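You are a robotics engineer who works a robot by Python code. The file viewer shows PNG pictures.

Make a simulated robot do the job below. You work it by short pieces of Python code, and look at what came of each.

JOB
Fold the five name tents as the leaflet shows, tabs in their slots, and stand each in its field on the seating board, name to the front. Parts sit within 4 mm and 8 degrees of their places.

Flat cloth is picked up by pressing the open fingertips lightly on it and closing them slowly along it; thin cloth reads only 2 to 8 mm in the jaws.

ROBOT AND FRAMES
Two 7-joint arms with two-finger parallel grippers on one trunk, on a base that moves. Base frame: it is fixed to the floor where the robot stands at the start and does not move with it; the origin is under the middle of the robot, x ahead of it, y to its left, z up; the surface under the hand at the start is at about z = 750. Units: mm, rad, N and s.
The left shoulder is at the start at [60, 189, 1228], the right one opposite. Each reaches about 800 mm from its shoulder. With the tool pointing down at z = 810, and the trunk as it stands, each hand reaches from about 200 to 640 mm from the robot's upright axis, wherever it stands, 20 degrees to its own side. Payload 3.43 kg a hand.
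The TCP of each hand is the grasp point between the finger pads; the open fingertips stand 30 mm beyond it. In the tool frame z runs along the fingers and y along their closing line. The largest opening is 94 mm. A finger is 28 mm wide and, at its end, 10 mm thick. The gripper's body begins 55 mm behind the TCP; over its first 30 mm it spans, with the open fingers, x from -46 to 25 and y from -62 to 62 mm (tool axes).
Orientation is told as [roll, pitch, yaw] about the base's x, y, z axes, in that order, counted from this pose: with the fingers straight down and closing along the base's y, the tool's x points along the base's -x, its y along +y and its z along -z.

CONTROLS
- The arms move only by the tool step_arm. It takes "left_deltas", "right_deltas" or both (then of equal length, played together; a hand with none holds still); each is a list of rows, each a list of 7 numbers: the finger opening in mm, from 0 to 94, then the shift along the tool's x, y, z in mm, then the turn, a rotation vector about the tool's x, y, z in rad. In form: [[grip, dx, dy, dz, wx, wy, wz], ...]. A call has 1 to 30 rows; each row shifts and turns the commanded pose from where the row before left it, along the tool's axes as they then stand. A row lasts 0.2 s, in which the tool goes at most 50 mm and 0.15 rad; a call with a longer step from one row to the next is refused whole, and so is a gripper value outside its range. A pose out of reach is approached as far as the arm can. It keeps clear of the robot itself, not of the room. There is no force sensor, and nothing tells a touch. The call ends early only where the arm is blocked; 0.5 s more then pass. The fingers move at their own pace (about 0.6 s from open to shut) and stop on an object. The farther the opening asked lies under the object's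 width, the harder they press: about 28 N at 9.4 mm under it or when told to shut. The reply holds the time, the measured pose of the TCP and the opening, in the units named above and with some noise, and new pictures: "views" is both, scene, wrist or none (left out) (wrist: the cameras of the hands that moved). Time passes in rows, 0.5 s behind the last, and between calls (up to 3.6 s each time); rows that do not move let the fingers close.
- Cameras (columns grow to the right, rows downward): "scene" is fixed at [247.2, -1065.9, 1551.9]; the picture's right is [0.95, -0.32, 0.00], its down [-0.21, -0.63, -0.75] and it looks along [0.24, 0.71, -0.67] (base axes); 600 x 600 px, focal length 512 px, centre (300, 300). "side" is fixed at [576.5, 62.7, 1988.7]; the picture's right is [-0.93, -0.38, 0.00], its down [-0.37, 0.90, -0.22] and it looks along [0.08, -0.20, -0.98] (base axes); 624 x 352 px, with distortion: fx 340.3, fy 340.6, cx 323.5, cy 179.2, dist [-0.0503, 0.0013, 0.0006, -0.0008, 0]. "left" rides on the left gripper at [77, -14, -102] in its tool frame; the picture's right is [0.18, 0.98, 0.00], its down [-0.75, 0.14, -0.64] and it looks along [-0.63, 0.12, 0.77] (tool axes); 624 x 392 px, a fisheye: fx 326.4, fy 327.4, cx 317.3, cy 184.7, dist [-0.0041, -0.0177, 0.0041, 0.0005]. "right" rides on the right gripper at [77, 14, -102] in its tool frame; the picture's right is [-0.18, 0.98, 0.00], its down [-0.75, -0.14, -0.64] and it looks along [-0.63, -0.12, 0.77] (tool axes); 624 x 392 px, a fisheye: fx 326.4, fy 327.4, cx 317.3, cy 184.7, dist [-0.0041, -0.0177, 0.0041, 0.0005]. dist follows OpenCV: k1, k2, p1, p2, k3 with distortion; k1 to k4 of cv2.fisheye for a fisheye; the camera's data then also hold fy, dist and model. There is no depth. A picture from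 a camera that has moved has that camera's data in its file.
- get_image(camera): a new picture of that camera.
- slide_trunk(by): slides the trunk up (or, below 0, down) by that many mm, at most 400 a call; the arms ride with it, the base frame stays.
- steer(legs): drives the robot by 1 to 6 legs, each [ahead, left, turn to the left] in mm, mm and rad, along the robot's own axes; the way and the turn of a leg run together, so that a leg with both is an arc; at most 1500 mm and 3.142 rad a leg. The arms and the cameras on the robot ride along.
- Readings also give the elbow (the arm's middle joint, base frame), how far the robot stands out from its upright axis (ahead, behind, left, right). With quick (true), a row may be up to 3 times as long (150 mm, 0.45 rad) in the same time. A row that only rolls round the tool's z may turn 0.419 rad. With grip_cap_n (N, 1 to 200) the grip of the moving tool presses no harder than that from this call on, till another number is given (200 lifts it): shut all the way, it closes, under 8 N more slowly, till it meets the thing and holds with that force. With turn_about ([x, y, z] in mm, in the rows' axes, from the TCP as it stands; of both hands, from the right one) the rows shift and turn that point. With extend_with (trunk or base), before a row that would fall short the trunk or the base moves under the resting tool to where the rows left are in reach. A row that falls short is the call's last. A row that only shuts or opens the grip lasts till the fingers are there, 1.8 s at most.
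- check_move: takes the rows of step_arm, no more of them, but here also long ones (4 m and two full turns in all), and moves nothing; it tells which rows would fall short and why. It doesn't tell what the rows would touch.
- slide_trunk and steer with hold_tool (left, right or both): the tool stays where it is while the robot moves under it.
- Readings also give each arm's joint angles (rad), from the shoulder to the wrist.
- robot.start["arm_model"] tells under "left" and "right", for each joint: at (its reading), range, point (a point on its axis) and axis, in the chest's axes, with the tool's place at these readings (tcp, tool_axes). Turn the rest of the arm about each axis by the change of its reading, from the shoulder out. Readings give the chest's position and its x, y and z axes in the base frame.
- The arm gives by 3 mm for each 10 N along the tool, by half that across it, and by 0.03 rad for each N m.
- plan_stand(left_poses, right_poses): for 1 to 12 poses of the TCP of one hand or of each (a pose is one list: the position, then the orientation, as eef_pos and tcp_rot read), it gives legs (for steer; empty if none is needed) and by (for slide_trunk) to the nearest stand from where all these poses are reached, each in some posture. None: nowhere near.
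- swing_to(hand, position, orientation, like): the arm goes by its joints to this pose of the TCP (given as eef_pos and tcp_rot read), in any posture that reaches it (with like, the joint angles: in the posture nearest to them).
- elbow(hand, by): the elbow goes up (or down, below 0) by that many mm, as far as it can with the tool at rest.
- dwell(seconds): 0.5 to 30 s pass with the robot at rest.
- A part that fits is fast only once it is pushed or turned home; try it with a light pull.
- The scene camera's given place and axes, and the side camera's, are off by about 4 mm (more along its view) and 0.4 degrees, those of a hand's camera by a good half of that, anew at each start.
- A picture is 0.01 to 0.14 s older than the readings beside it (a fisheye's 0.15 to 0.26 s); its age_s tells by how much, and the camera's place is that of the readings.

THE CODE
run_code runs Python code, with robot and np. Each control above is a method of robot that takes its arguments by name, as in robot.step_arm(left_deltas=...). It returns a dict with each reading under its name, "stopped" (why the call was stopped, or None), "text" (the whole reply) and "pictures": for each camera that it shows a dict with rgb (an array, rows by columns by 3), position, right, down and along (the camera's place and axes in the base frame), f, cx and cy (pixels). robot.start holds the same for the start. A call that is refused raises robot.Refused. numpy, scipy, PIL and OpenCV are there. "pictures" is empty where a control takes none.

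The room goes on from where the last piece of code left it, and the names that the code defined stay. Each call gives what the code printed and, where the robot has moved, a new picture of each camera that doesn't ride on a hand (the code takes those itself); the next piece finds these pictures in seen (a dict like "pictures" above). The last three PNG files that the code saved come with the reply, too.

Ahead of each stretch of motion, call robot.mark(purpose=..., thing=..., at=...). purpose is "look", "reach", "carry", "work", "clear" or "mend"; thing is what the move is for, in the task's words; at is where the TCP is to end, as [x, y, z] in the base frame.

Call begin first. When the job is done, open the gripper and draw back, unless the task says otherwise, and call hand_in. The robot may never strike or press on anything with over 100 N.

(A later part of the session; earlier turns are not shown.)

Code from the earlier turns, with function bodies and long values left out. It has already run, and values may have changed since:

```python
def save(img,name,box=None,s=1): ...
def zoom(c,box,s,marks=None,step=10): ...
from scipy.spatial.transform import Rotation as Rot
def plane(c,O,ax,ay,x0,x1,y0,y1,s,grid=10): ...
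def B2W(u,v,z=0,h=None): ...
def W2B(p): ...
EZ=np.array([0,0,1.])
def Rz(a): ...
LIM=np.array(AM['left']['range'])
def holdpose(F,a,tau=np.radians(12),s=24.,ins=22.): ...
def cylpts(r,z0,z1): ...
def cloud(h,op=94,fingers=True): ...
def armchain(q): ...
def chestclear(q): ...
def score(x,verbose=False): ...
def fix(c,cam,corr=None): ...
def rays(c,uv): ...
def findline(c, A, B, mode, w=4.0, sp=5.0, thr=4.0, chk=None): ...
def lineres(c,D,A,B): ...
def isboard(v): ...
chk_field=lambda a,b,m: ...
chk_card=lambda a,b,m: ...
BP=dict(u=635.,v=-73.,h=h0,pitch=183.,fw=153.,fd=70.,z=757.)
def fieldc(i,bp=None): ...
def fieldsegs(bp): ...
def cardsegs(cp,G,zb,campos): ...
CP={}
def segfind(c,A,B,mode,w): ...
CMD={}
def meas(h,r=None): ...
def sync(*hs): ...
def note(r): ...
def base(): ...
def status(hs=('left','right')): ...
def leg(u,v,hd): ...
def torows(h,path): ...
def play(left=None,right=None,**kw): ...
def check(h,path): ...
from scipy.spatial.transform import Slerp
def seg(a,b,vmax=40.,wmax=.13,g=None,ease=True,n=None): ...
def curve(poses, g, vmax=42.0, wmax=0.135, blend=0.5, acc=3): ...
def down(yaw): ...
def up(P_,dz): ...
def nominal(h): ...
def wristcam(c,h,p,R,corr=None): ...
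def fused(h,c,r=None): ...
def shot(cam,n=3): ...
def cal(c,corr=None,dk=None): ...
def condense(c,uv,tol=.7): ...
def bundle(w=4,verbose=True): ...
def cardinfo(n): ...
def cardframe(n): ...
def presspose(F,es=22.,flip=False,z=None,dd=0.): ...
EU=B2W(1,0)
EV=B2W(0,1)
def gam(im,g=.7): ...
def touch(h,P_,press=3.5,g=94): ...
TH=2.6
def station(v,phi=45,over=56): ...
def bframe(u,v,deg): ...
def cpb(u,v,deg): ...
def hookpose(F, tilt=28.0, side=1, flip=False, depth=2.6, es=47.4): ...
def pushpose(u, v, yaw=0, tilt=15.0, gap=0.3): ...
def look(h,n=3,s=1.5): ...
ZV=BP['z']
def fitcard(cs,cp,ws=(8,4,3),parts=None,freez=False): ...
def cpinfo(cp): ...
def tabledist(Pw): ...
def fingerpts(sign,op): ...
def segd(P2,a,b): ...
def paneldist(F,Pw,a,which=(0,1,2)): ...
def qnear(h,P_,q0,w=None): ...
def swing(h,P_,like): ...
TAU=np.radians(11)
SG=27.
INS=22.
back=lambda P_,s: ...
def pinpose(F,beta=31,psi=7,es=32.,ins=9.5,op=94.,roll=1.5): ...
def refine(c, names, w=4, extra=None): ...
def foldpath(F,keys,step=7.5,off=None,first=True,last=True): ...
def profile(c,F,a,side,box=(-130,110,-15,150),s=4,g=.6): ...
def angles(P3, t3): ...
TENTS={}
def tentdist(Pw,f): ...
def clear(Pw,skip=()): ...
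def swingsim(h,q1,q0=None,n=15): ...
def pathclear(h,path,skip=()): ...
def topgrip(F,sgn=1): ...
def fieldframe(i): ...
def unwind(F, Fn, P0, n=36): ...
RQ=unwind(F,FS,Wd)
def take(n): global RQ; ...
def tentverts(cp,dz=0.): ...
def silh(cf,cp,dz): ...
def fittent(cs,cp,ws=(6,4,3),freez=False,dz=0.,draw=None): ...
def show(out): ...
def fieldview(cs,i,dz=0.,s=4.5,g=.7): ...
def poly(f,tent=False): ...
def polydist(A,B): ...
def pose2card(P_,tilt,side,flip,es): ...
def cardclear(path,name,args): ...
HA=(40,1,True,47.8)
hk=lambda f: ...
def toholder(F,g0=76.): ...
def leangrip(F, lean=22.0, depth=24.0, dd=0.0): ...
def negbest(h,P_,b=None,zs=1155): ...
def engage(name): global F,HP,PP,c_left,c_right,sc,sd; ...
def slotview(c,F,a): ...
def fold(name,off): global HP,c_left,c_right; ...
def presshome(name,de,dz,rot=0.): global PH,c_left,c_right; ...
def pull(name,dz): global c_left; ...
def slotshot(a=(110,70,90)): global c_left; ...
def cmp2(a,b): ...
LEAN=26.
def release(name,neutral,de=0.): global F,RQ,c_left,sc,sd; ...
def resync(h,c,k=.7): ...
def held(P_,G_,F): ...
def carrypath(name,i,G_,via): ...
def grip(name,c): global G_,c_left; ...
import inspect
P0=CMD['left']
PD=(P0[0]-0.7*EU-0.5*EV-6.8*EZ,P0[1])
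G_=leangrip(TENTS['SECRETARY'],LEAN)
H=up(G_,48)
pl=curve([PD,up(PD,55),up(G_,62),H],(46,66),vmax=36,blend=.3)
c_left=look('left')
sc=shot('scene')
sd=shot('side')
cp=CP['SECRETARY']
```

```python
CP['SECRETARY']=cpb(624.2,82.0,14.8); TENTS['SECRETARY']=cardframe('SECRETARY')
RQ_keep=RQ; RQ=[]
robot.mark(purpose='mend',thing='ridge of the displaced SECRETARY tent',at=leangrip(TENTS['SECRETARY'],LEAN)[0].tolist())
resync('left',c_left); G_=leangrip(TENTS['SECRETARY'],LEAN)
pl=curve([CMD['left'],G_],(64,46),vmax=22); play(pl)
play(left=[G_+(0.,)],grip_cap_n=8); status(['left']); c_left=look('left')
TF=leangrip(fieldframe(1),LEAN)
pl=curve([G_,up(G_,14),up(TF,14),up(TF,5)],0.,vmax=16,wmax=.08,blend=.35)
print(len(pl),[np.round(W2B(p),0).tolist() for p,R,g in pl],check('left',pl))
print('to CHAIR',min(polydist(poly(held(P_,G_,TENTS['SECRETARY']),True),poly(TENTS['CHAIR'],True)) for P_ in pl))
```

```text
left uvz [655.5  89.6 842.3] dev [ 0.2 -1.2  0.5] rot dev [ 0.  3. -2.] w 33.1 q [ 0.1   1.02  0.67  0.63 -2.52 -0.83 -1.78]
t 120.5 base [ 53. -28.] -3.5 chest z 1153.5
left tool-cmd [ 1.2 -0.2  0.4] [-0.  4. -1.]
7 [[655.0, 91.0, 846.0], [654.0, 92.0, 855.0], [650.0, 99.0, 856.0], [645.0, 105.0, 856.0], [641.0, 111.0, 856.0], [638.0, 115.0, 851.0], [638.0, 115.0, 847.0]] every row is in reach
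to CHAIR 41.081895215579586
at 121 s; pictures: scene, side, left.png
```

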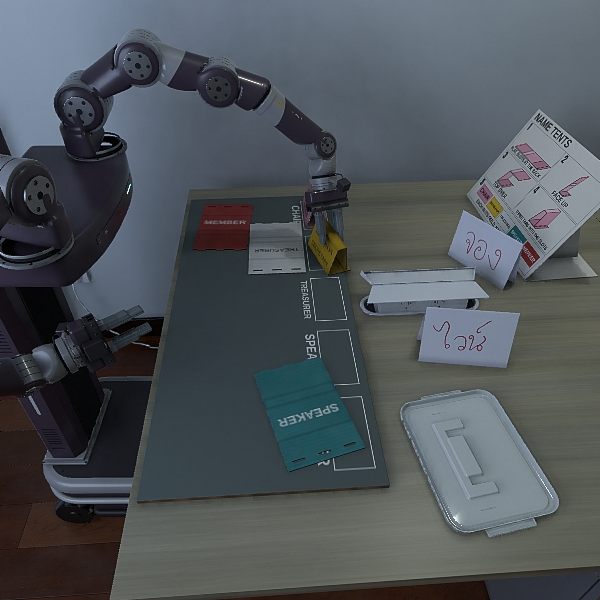

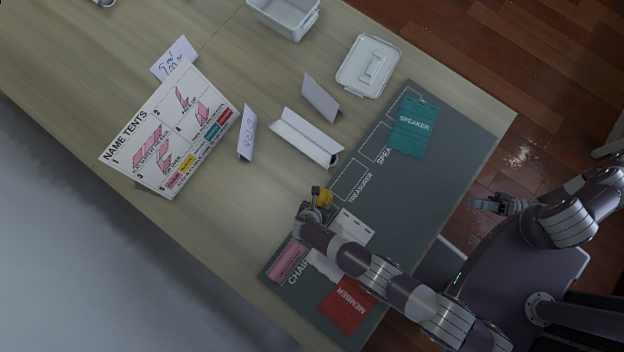

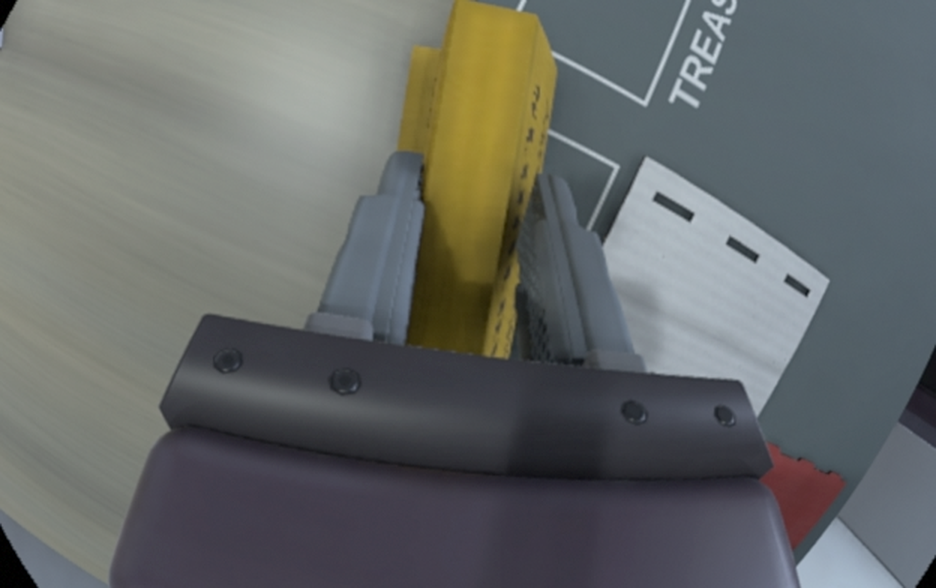

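```python
robot.mark(purpose='mend',thing='SECRETARY tent back into its field',at=TF[0].tolist())
play(pl); status(['left'])
c_left=look('left',4); sd=shot('side'); sc=shot('scene')
save(np.vstack([fieldview([c_left],1),fieldview([c_left],1,dz=5+2.6)]),'a.png')
```

```text
left uvz [637.3 115.5 847. ] dev [-0.4  0.4  0.2] rot dev [ 3. -2.  5.] w 32.7 q [ 0.16  1.02  0.65  0.62 -2.59 -0.97 -2.01]
t 122.2 base [ 53. -28.] -3.5 chest z 1153.4
left tool-cmd [0.3 0.5 0.3] [ 3. -1.  5.]
at 122 s; pictures: scene, side, left.png, a.png
```

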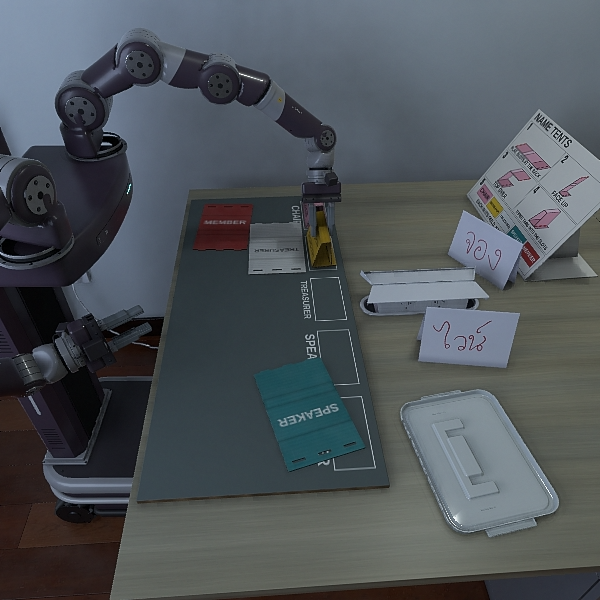

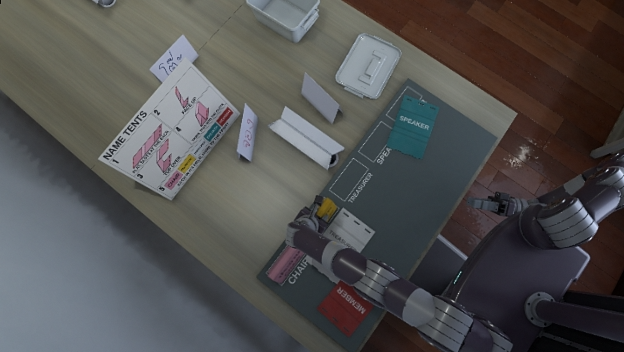

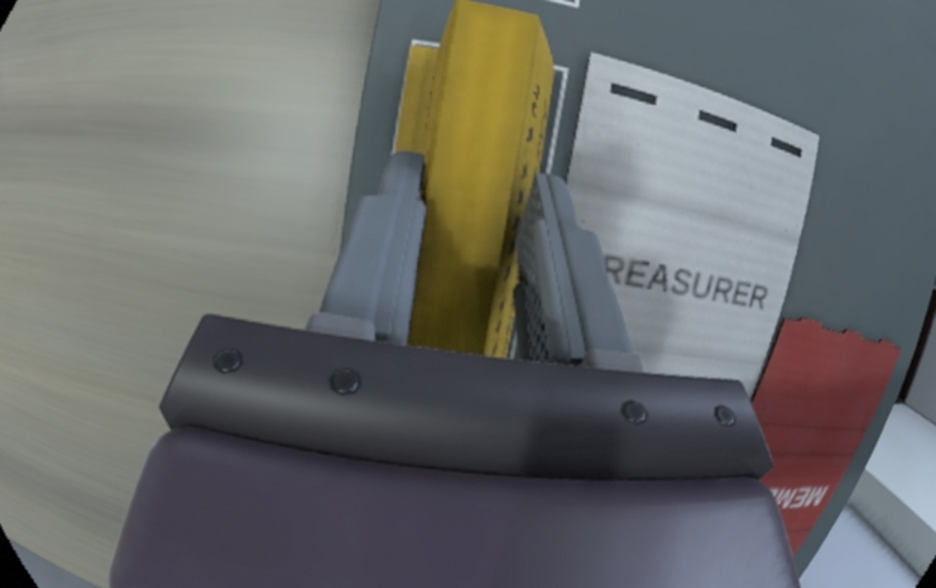

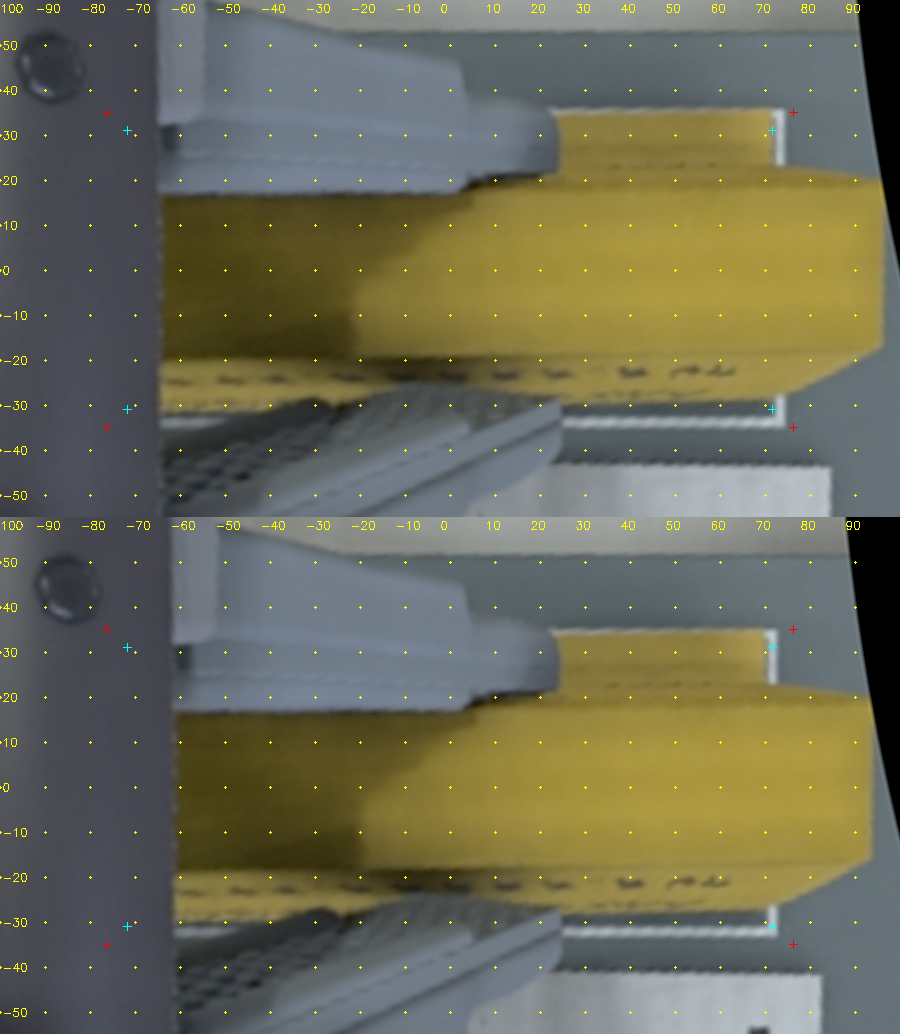

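```python
P0=CMD['left']; Rr=Rz(np.radians(-1.1)); PD=(P0[0]-1.4*EU-6.0*EZ,Rr@P0[1])
play(left=seg(P0,PD,n=3,g=0.,ease=False)); status(['left'])
c_left=look('left',4,s=0); sd=shot('side'); sc=shot('scene')
save(np.vstack([fieldview([c_left],1,dz=1.3),fieldview([sc],1)]),'a.png')
```

```text
left uvz [634.6 115.6 842.4] dev [-1.7  0.5  1.6] rot dev [ 3. -1.  3.] w 32.7 q [ 0.16  1.04  0.64  0.61 -2.59 -0.98 -2.03]
t 123.1 base [ 53. -28.] -3.5 chest z 1153.6
left tool-cmd [-0.3  0.3  1.3] [ 3. -1.  4.]
at 123 s; pictures: scene, side, a.png
```

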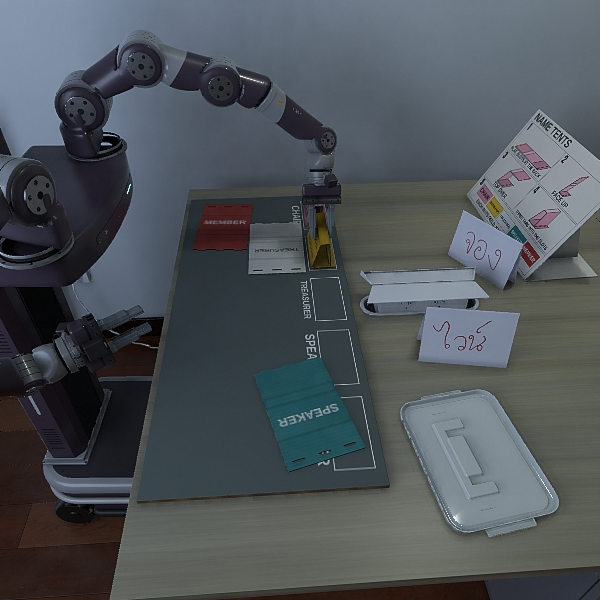

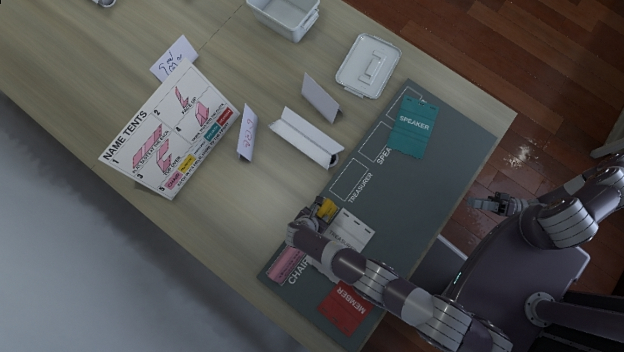

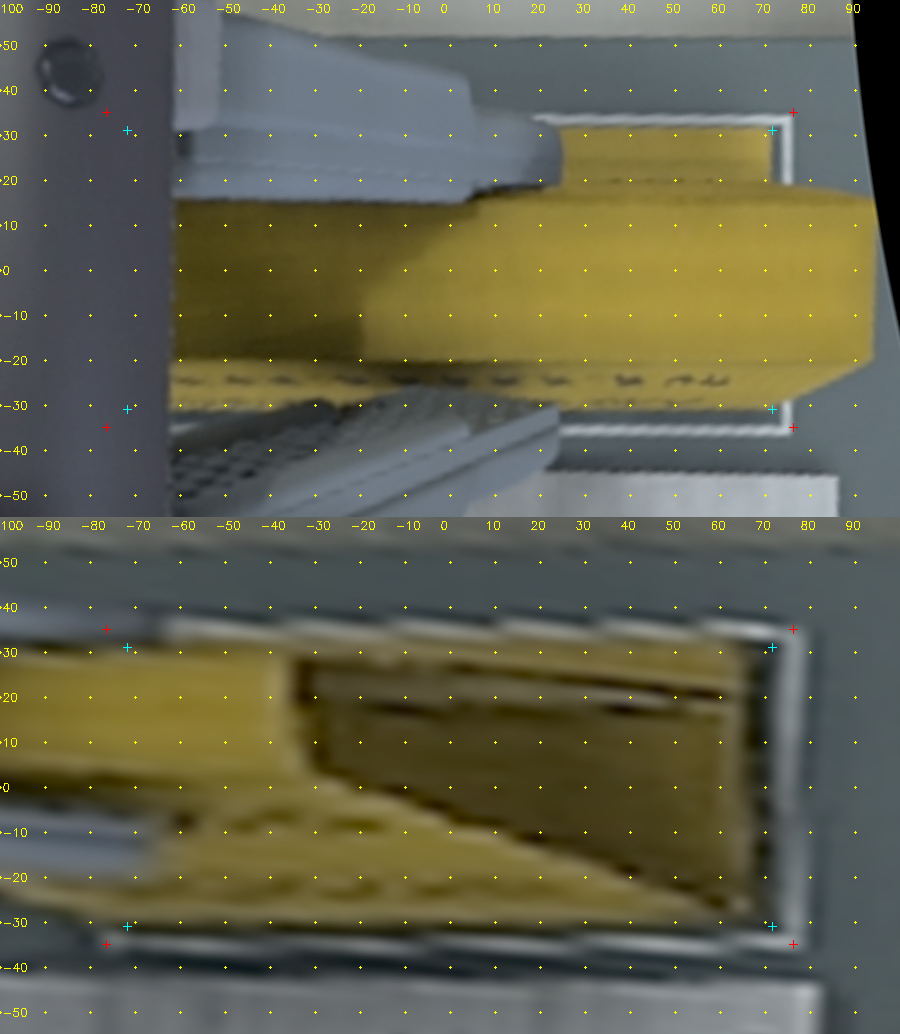

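```python
TENTS['SECRETARY']=fieldframe(1); CP['SECRETARY']=np.r_[TENTS['SECRETARY'][0][:2],BP['h']]
print(cardinfo('TREASURER')); show(fitcard([cal(c) for c in (c_left,sc)],CP['TREASURER'],ws=(4,3)))
print(LIM.round(2).tolist())
for i in (2,3,4):
    for ln in (26,35):
        print(i,ln,negbest('left',leangrip(fieldframe(i),ln)),negbest('left',up(leangrip(fieldframe(i),ln),35)))
FT=cardframe('TREASURER'); HK=hk(FT); FS=station(-185,43)
print(np.round(W2B(HK[0])),negbest('right',HK),negbest('right',hk(FS)), np.round(W2B(FS[0])))
print('SPEAKER hook',negbest('right',hk(cardframe('SPEAKER'))))
from scipy.spatial import cKDTree
def handgap(pl,pr):
    n=max(len(pl),len(pr)); pl=list(pl)+[pl[-1]]*(n-len(pl)); pr=list(pr)+[pr[-1]]*(n-len(pr))
    return np.round([cKDTree(cloud('left',a[2])@a[1].T+a[0]).query(cloud('right',b[2])@b[1].T+b[0])[0].min() for a,b in zip(pl,pr)])
def rmid(A,B,t=.5): return Slerp([0,1],Rot.from_matrix([A,B]))(t).as_matrix()
PP=pinpose(FS); LW=(B2W(520,190,935),rmid(PD[1],PP[1],.4))
pl=curve([PD,up(PD,62),LW],(46,94),vmax=30,blend=.3)
HH=up(HK,28); M=(B2W(385,-225,880),rmid(CMD['right'][1],HK[1],.6))
pr=curve([CMD['right'],M,up(back(HK,40),40),HH],(30,76),blend=.45)
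print(len(pl),check('left',pl),pathclear('left',pl)); print(len(pr),check('right',pr),pathclear('right',pr)); print(handgap(pl,pr))
print([np.round(W2B(p)).tolist() for p,R,g in pr])
```

```text
(array([521.6,  91.3]), np.float64(-90.3))
([519.6, 90.6], -91.2) (17, 1.6, 0.0)
[[-2.25, 2.25], [-0.31, 2.71], [-0.45, 1.66], [0.03, 2.57], [-2.86, 2.86], [-2.01, 0.96], [-3.0, 3.0]]
2 26 [-0.2   1.38 -0.08  1.08 -2.48 -0.76 -1.8   0.37] [-0.2   1.25 -0.01  1.09 -2.5  -0.79 -1.77  0.36]
2 35 [-0.14  1.24  0.28  0.85 -2.29 -0.84 -1.99  0.58] [-0.14  1.2   0.15  1.03 -2.29 -0.84 -1.99  0.58]
3 26 None None
3 35 None None
4 26 None None
4 35 None None
[521.  35. 792.] None None [ 340. -185.  761.]
SPEAKER hook None
9 every row is in reach [ 0.  3. 31. 42. 48. 55. 62. 71. 75.]
19 every row is in reach [71. 63. 53. 48. 52. 58. 57. 49. 48. 55. 61. 66. 72. 75. 73. 69. 39. 31. 28.]
[458. 449. 435. 416. 400. 389. 382. 379. 375. 367. 339. 303. 268. 232. 194. 158. 132. 119. 114.]
[[235.0, -239.0, 868.0], [247.0, -238.0, 868.0], [263.0, -237.0, 870.0], [280.0, -235.0, 871.0], [297.0, -234.0, 873.0], [313.0, -232.0, 874.0], [330.0, -230.0, 875.0], [347.0, -229.0, 877.0], [363.0, -227.0, 878.0], [380.0, -223.0, 879.0], [401.0, -198.0, 878.0], [421.0, -163.0, 875.0], [441.0, -128.0, 873.0], [462.0, -93.0, 870.0], [482.0, -58.0, 867.0], [503.0, -23.0, 865.0], [519.0, 12.0, 853.0], [521.0, 28.0, 831.0], [521.0, 35.0, 820.0]]
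at 123 s; pictures: scene, side
```

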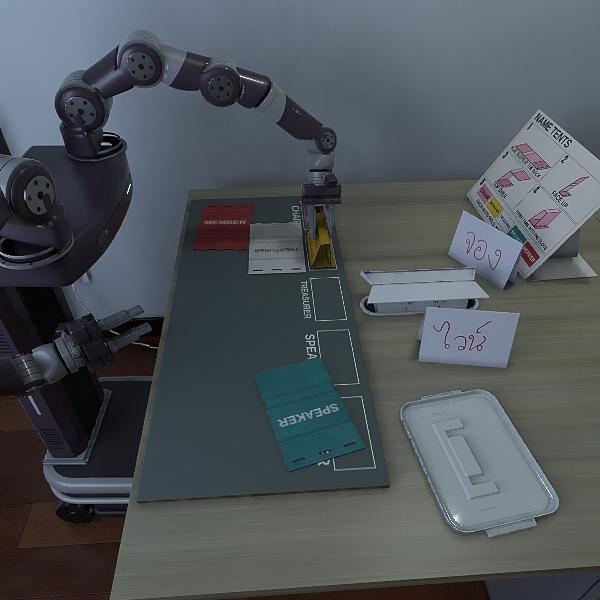

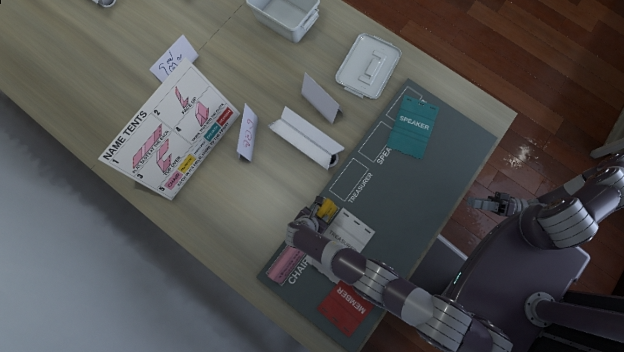

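```python
robot.mark(purpose='clear',thing='SECRETARY tent',at=LW[0].tolist())
play(left=[PD+(46.,)],grip_cap_n=200)
robot.mark(purpose='reach',thing='slots of the TREASURER card',at=HK[0].tolist())
play(pl,pr); status()
c_right=look('right'); c_left=look('left'); sc=shot('scene'); sd=shot('side')
print(cardinfo('TREASURER'))
for c in (c_right,c_left,sc,sd): show(fitcard([cal(c)],CP['TREASURER'],ws=(5,3)))
save(fieldview([sd,sc],1),'a.png')
```

```text
left uvz [516.6 188.9 933.9] dev [-3.4 -1.1 -1.1] rot dev [-1.  2.  0.] w 93.7 q [ 0.41  0.59  0.86  0.95 -2.58 -1.26 -2.49]
right uvz [520.3  35.  816.9] dev [-1.   0.1 -2.7] rot dev [1. 8. 0.] w 76.1 q [-0.35  1.31 -0.1   1.6  -1.71 -0.67  0.55]
t 128.9 base [ 53. -28.] -3.5 chest z 1153.2
right tool-cmd [-0.7  0.5 -2.6] [-1.  7. -0.]
left tool-cmd [-2.2 -0.7 -1.4] [-1.  3.  0.]
(array([521.6,  91.3]), np.float64(-90.3))
([519.1, 91.9], -90.7) (9, 0.99, 0.0)
([520.1, 90.0], -90.8) (9, 0.83, 0.0)
([525.8, 93.4], -88.7) (7, 1.06, 0.0)
([520.4, 91.4], -89.3) (8, 0.61, 0.0)
at 129 s; pictures: scene, side, right.png, left.png, a.png
```

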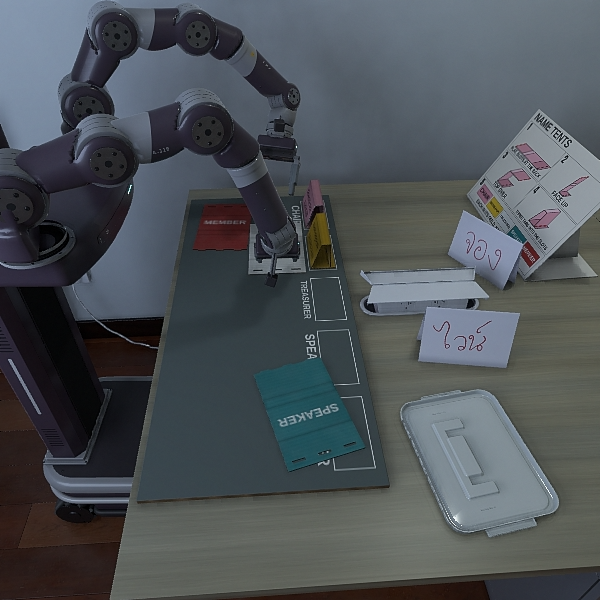

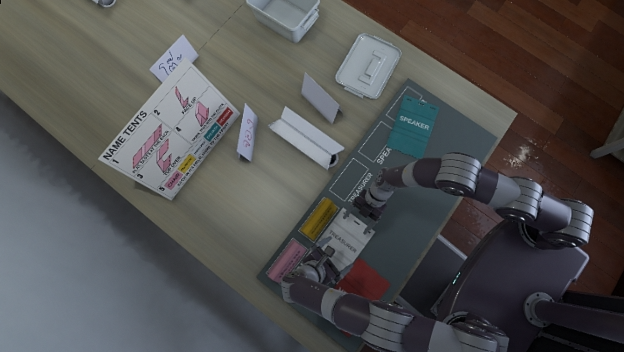

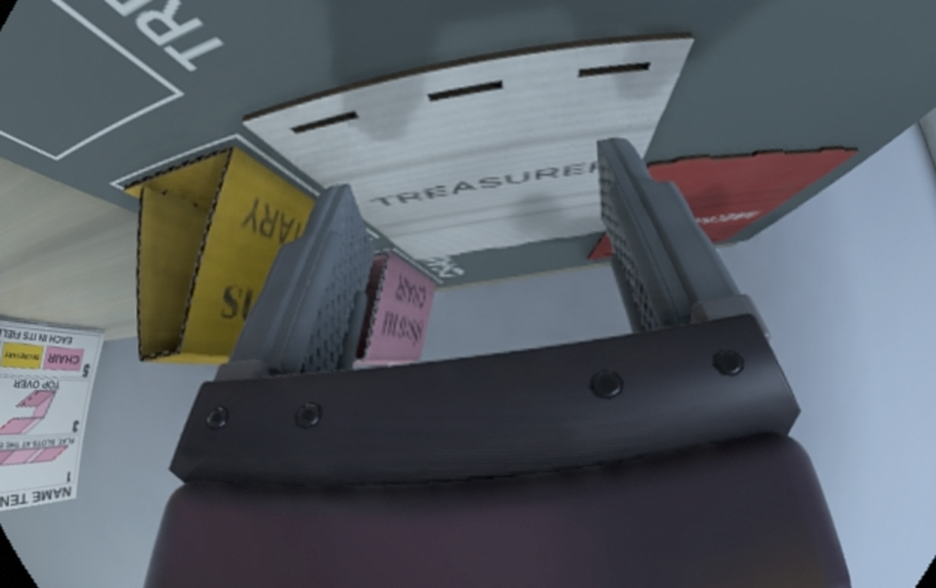

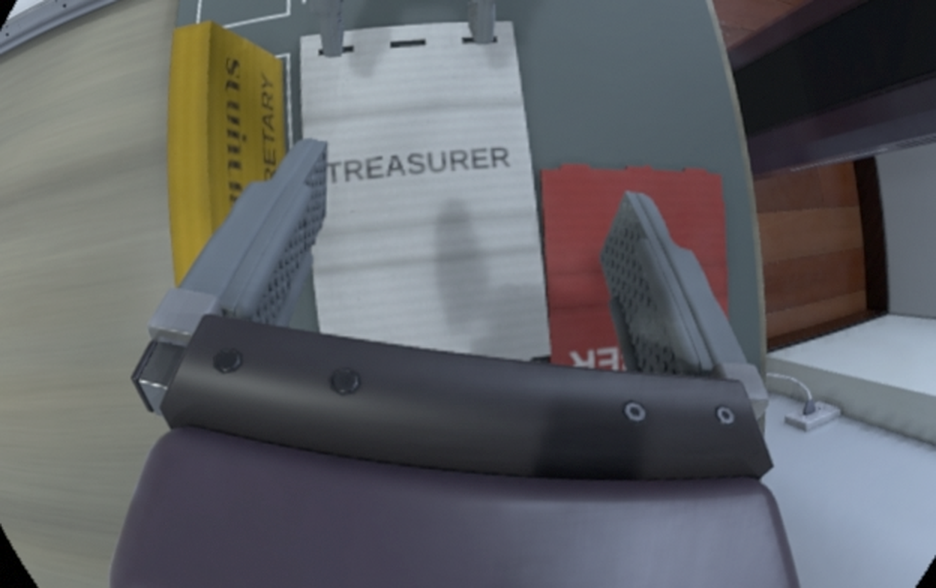

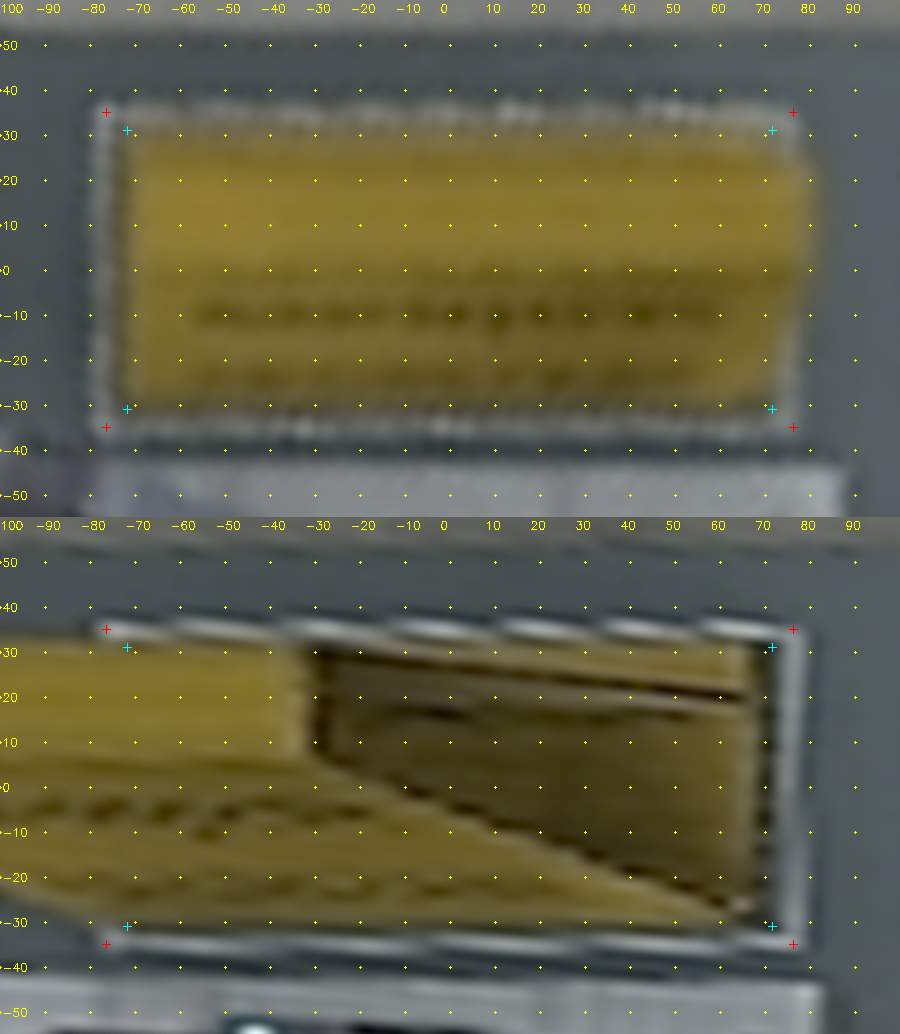

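```python
print(fitcard([cal(c_right)],CP['TREASURER'],ws=(4,3),freez=True)[1:]); show(fitcard([cal(c_right)],CP['TREASURER'],ws=(4,3),freez=True))
CP['TREASURER']=cpb(520.0,91.0,-90.6)
refine(c_right,['TREASURER'])
print('tool by picture - cmd',np.round(W2B(cal(c_right)['tp'][0]-CMD['right'][0]),1))
FT=cardframe('TREASURER'); C1,e,d=FT
save(gam(plane(cal(c_right),C1+EZ*(ZV+TH-C1[2]),d,-e,-90,90,-75,20,7,10)),'a.png')
FS=station(-185,43)
keys=[FT,bframe(521,-20,-90),bframe(470,-110,-80),bframe(W2B(FS[0])[0],-185,-38)]
path=curve([hk(f) for f in keys],76.,vmax=30,wmax=.1,blend=.5)
print(len(path)); cardclear(path,'TREASURER',(HA[0],HA[1],HA[2],3.0,HA[3]))
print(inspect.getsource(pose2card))
```

```text
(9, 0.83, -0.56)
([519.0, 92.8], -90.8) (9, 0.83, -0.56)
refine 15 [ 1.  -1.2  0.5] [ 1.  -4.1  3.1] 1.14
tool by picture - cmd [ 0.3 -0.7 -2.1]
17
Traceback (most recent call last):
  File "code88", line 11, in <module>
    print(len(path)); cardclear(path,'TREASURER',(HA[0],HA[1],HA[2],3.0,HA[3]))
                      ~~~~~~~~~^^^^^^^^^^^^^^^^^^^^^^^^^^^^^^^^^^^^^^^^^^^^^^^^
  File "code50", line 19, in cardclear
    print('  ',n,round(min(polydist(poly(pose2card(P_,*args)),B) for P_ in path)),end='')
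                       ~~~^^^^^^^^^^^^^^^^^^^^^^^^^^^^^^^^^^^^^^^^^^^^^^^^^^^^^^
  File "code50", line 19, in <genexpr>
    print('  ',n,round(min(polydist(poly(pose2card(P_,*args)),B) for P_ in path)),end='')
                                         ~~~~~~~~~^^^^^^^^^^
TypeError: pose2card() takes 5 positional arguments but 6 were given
at 129 s; pictures: a.png
```

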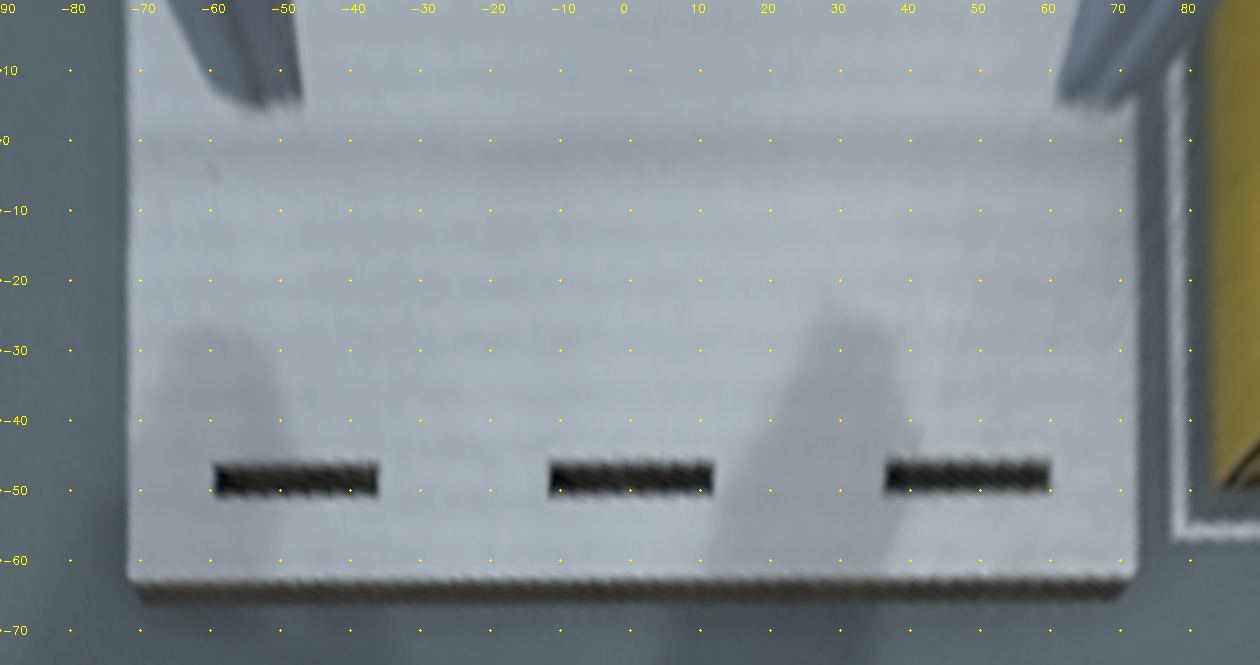

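```python
cardclear(path,'TREASURER',HA)
resync('right',c_right,.8); HK=hk(FT)
p1=curve([CMD['right'],HK],76.,vmax=10)
robot.mark(purpose='reach',thing='slots of the TREASURER card',at=HK[0].tolist())
play(right=p1); status(['right']); c_right=look('right'); c_left=shot('left')
save(gam(zoom(c_left,(190,0,360,70),7)),'a.png')
print(check('right',path),pathclear('right',path))
PP=pinpose(FS); pl=curve([CMD['left'],(B2W(470,20,905),rmid(CMD['left'][1],PP[1],.6)),up(back(PP,50),85)],94,vmax=24,blend=.5)
pl=[CMD['left']+(94.,)]*max(0,len(path)-len(pl))+pl
print(len(pl),check('left',pl),pathclear('left',pl),handgap(pl,path))
```

```text
MEMBER -1   SPEAKER 94   SECRETARY 10   CHAIR 10  lowest base corner u 294
right uvz [520.2  34.7 793.5] dev [0.8 0.  1.9] rot dev [-2.  5.  4.] w 76.1 q [-0.35  1.37 -0.09  1.54 -1.68 -0.67  0.51]
t 130.1 base [ 53. -28.] -3.5 chest z 1153.3
right tool-cmd [0.4 0.5 1.5] [-0.  5.  4.]
every row is in reach [0. 0. 0. 0. 0. 0. 0. 0. 0. 0. 0. 0. 0. 0. 0. 0. 0.]
17 left hand would fall short: row 9, 10, 11, 12, 13, 14, 15, 16, 17 (row 9: the arm would meet the other arm; short by 4.0 mm and 0.0 rad; the last pose is in reach with the trunk moved by -400.0 mm; with extend_with the robot looks for a place from which the rows are in reach) [ 75.  75.  76.  78.  81.  85.  86.  84.  82.  80.  86.  95. 104. 113. 114. 113. 113.] [125. 128. 131. 134. 138. 139. 139. 138. 124. 101.  81.  65.  54.  45.  39.  37.  37.]
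at 130 s; pictures: scene, side, right.png, a.png
```

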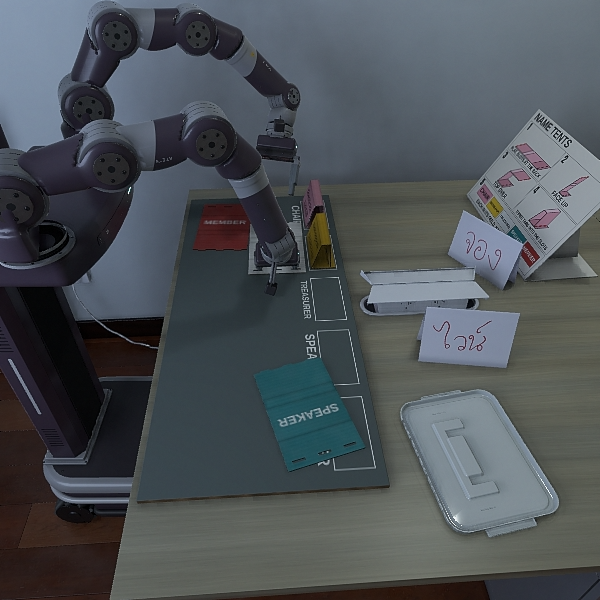

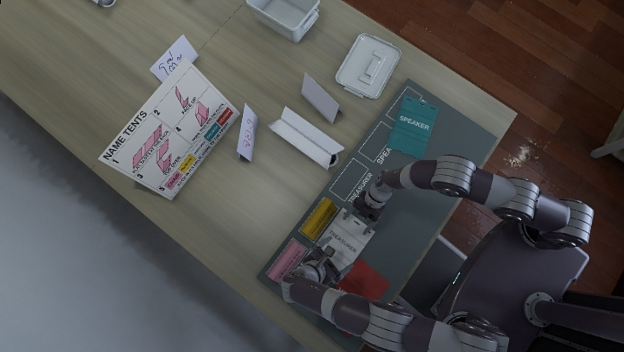

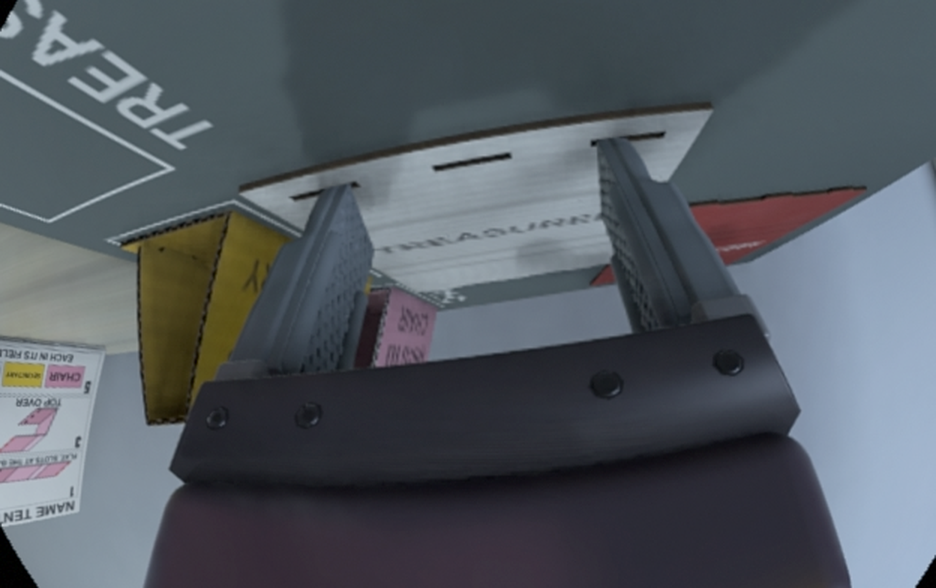

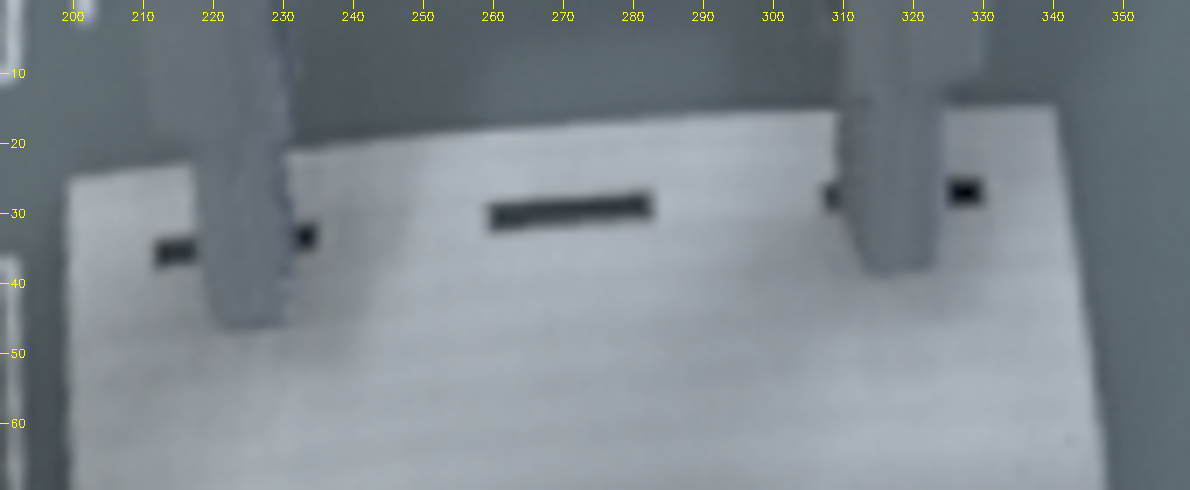

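```python
keys=[FT,bframe(523,-45,-90.3),bframe(465,-125,-76),bframe(W2B(FS[0])[0],-185,-38)]
path=curve([hk(f) for f in keys],76.,vmax=30,wmax=.1,blend=.45)
print(len(path),[round(polydist(poly(pose2card(P_,*HA)),poly(cardframe('MEMBER')))) for P_ in path]); cardclear(path,'TREASURER',HA)
pl=curve([CMD['left'],(B2W(490,30,915),rmid(CMD['left'][1],PP[1],.7))],94,vmax=16)
pl=[CMD['left']+(94.,)]*max(0,len(path)-len(pl))+pl
hg=handgap(pl,path); pc=pathclear('left',pl); print(hg,pc); t=check('right',path); print(t)
assert 'every' in t and hg.min()>60 and pc.min()>40
robot.mark(purpose='carry',thing='TREASURER card to the folding place at the table edge',at=path[-1][0].tolist())
play(pl,path); status()
c_right=look('right'); c_left=look('left'); sc=shot('scene'); sd=shot('side')
f=pose2card(CMD['right'],*HA); cp=np.r_[f[0][:2],np.arctan2(f[1][1],f[1][0])-np.radians(4)]; print(cpinfo(cp))
for c in (c_right,c_left,sc,sd): show(fitcard([cal(c)],cp))
```

```text
17 [-1, 0, 3, 5, 7, 18, 46, 70, 87, 87, 95, 107, 120, 136, 153, 168, 177]
   MEMBER -1   SPEAKER 89   SECRETARY 8   CHAIR 10  lowest base corner u 294
[133. 150. 176. 203. 225. 240. 245. 248. 249. 238. 224. 212. 201. 192. 186. 181. 179.] [75. 75. 75. 75. 75. 75. 75. 76. 77. 78. 79. 81. 83. 85. 83. 81. 80.]
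every row is in reach
left uvz [488.1  30.  915.1] dev [-1.9  0.   0.1] rot dev [ 3. -1.  9.] w 93.7 q [ 0.1   0.69  0.93  0.89 -2.37 -1.33 -2.6 ]
right uvz [ 383.9 -219.6  792.8] dev [-0.3  0.1  1.2] rot dev [10. -0.  0.] w 76.2 q [ 0.15  1.31 -0.02  1.69 -2.75 -0.86  0.09]
t 134.6 base [ 53. -28.] -3.5 chest z 1158.4
right tool-cmd [-0.5 -0.8  1.4] [10. -0. -1.]
left tool-cmd [-1.   0.7 -0.7] [ 4. -0.  7.]
([339.7, -185.0], -42.0)
([337.2, -180.6], -39.0) (9, 0.9, 0.0)
([343.6, -182.8], -38.7) (6, 0.48, 0.0)
([342.8, -183.4], -38.9) (8, 0.47, 0.0)
([341.7, -183.3], -39.0) (8, 0.15, 0.0)
at 135 s; pictures: scene, side, right.png, left.png
```

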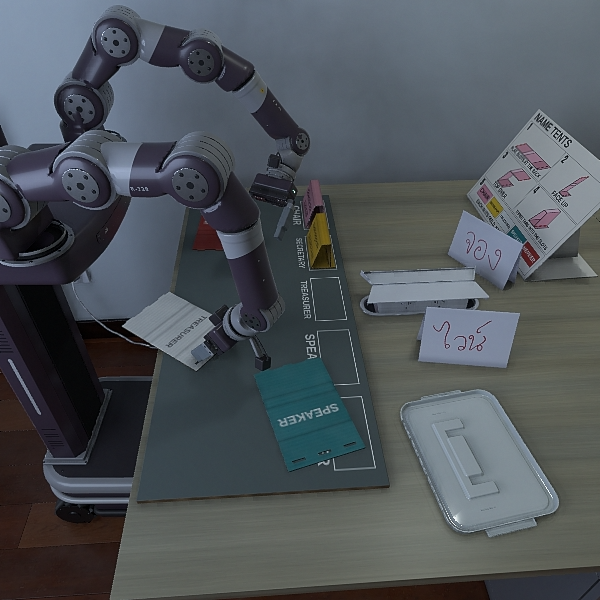

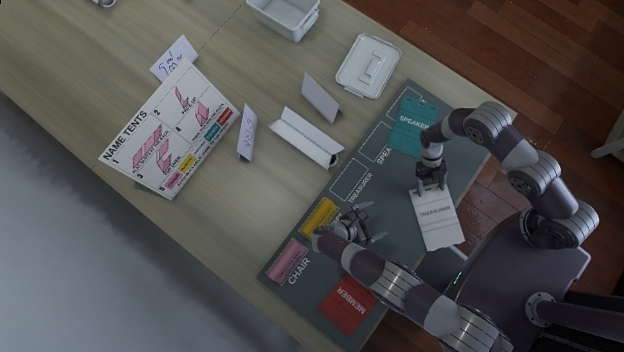

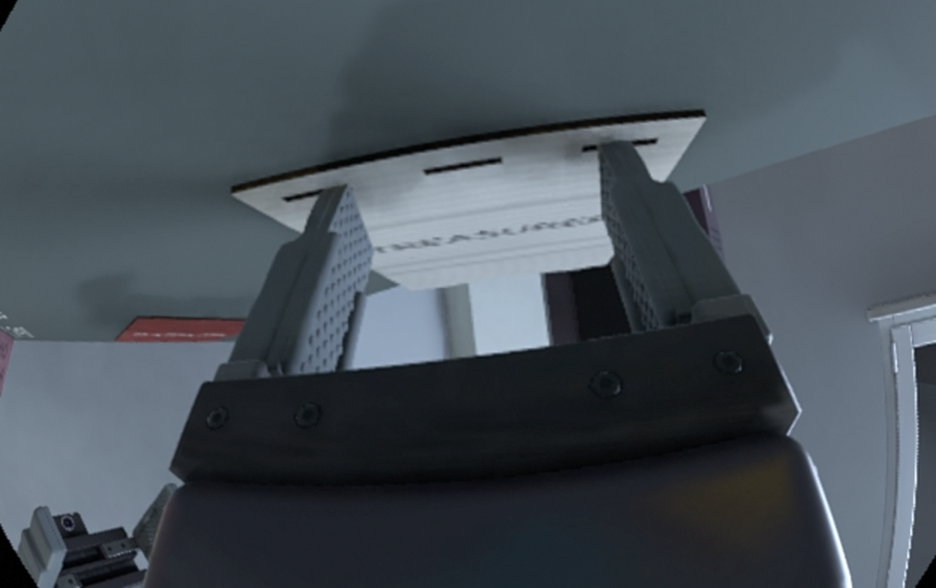

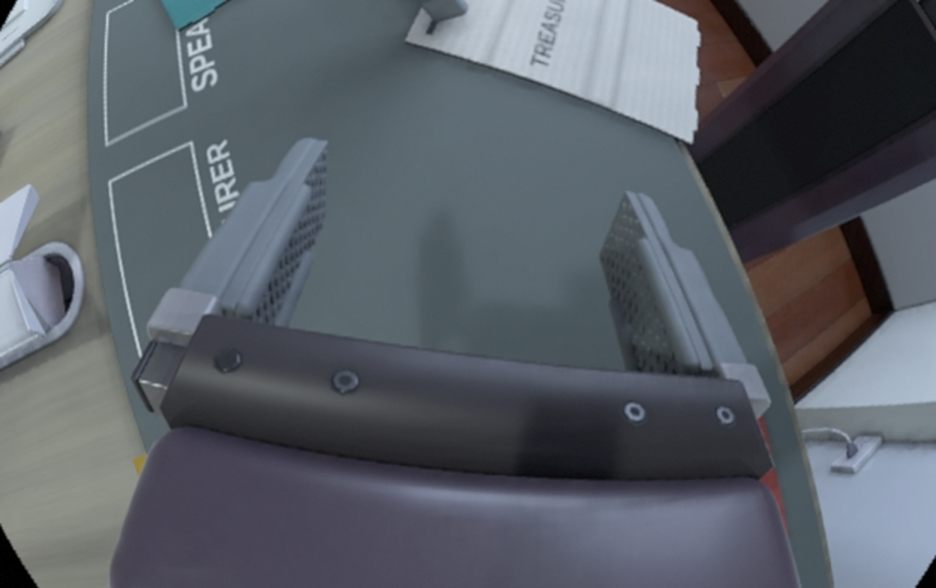

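```python
CP['TREASURER']=show(fitcard([cal(c) for c in (c_left,sc,sd)],cpb(342.3,-183.3,-38.9),ws=(4,3)))
F=cardframe('TREASURER'); HP=holdpose(F,(0,0,0),TAU,SG,INS); PP=pinpose(F)
print('station u for 39',np.round(W2B(station(-185,39)[0])),'hold',np.round(W2B(HP[0])),'table clearance',tabledist(cloud('right',30)@HP[1].T+HP[0]),tabledist(cloud('right',18)@HP[1].T+HP[0]))
pr=toholder(F); print(len(pr),check('right',pr),pathclear('right',pr))
pl=curve([CMD['left'],up(back(PP,20),62),up(PP,40)],94,vmax=22)
pl=[CMD['left']+(94.,)]*max(0,len(pr)-len(pl)-2)+pl
print(len(pl),handgap(pl,pr),pathclear('left',pl))
print([np.round(W2B(p)).tolist() for p,R,g in pr])
print(robot.check_move(left_deltas=torows('left',pl+[pl[-1]]*(len(pr)-len(pl))),right_deltas=torows('right',pr))['text'])
```

```text
([343.0, -183.1], -38.8) (22, 0.52, 0.0)
station u for 39 [ 341. -185.  761.] hold [ 201. -171.  761.] table clearance 5.492512769896024 5.492512769896024
15 every row is in reach [13. 40. 51. 56. 63. 70. 78. 84. 81. 79. 79. 79. 75. 73. 72.]
13 [172. 162. 167. 170. 176. 168. 161. 155. 147. 144. 150. 162. 174. 182. 186.] [79. 75. 73. 77. 82. 86. 91. 87. 82. 75. 60. 48. 42.]
[[384.0, -220.0, 806.0], [381.0, -221.0, 833.0], [365.0, -227.0, 846.0], [348.0, -233.0, 855.0], [332.0, -239.0, 863.0], [315.0, -245.0, 871.0], [299.0, -251.0, 879.0], [282.0, -254.0, 884.0], [266.0, -248.0, 881.0], [249.0, -239.0, 876.0], [233.0, -230.0, 871.0], [217.0, -222.0, 866.0], [200.0, -213.0, 861.0], [189.0, -207.0, 858.0], [184.0, -204.0, 856.0]]
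every row is in reach
at 135 s; pictures: scene, side
```

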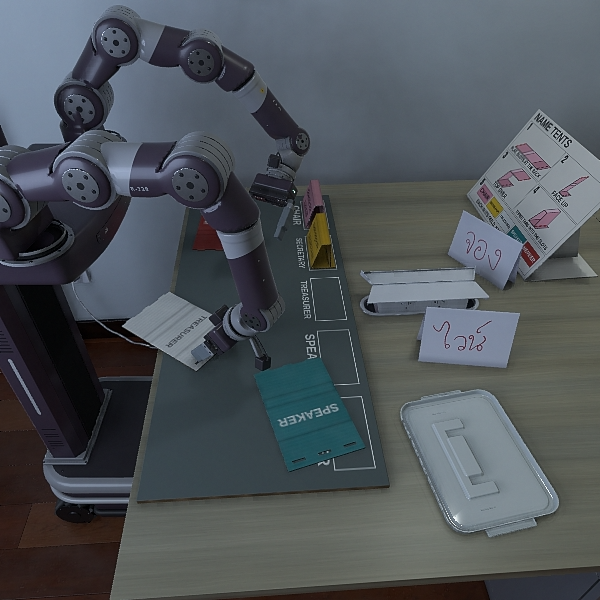

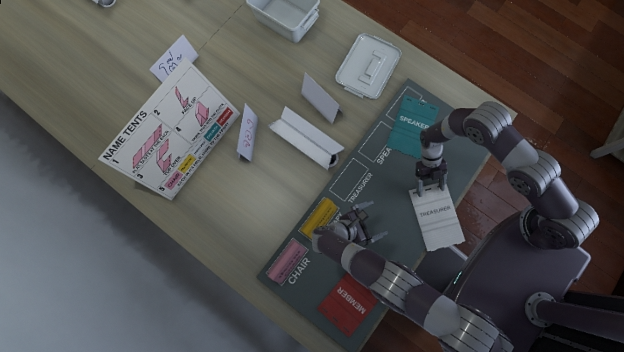

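```python
for f in [F,bframe(340,-185,-39),bframe(340,-185,-43),bframe(337,-185,-43),bframe(340,-185,-50)]:
    H_=holdpose(f,(0,0,0),TAU,SG,INS); cl=cloud('right',30); Pw=cl@H_[1].T+H_[0]
    ds=np.array([tabledist(p[None]) for p in Pw[::3]]); k=ds.argmin()*3
    print(cpinfo(np.r_[f[0][:2],np.arctan2(f[1][1],f[1][0])]),round(ds.min(),1),cl[k],np.round(W2B(Pw[k])))
```

```text
([343.0, -183.1], -38.8) 13.9 [ 108.   14. -113.] [ 244. -321.  747.]
([340.0, -185.0], -39.0) 17.3 [ 108.   14. -113.] [ 241. -323.  747.]
([340.0, -185.0], -43.0) 26.7 [ 108.   14. -113.] [ 231. -315.  747.]
([337.0, -185.0], -43.0) 29.7 [ 108.   14. -113.] [ 228. -315.  747.]
([340.0, -185.0], -50.0) 31.9 [14.  15.  18.8] [ 226. -140.  746.]
at 135 s; pictures: none, as the robot has not moved
```

```python
Pn=hk(bframe(337.5,-186,-43.5))
robot.mark(purpose='carry',thing='TREASURER card to the folding place at the table edge',at=Pn[0].tolist())
play(right=seg(CMD['right'],Pn,n=2,g=76.,ease=False)); status(['right'])
c_left=look('left',s=0); sc=shot('scene'); sd=shot('side')
for c in (c_left,sc,sd): show(fitcard([cal(c)],cpb(340,-185,-43)))
CP['TREASURER']=show(fitcard([cal(c) for c in (c_left,sc,sd)],cpb(340,-185,-43)))
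F=cardframe('TREASURER'); HP=holdpose(F,(0,0,0),TAU,SG,INS); PP=pinpose(F)
print('table clearance',tabledist(cloud('right',30)@HP[1].T+HP[0]))
pr=toholder(F); print(len(pr),pathclear('right',pr))
pl=curve([CMD['left'],up(back(PP,20),62),up(PP,40)],94,vmax=22)
pl=[CMD['left']+(94.,)]*max(0,len(pr)-len(pl))+pl
print(len(pl),handgap(pl,pr),pathclear('left',pl))
print(robot.check_move(left_deltas=torows('left',pl),right_deltas=torows('right',pr+[pr[-1]]*(len(pl)-len(pr))))['text'])
```

```text
right uvz [ 378.5 -226.7  791.7] dev [ 0.1 -1.9  0.1] rot dev [7. 5. 3.] w 76.0 q [ 0.19  1.29 -0.    1.72 -2.7  -0.82  0.09]
t 135.4 base [ 53. -28.] -3.5 chest z 1158.4
left tool-cmd [-1.2  0.8 -0.6] [ 4. -1.  6.]
([338.8, -186.4], -42.5) (5, 0.41, 0.0)
([339.0, -186.8], -43.4) (9, 0.87, 0.0)
([337.7, -185.6], -43.0) (8, 0.26, 0.0)
([338.5, -186.3], -42.7) (22, 0.74, 0.0)
table clearance 18.029430970199883
15 [13. 40. 51. 56. 63. 70. 78. 84. 81. 80. 81. 84. 80. 79. 78.]
15 [186. 188. 205. 215. 214. 205. 197. 188. 175. 166. 163. 168. 178. 183. 186.] [80. 80. 79. 75. 74. 79. 85. 90. 93. 88. 82. 76. 61. 49. 42.]
every row is in reach
at 135 s; pictures: scene, side
```

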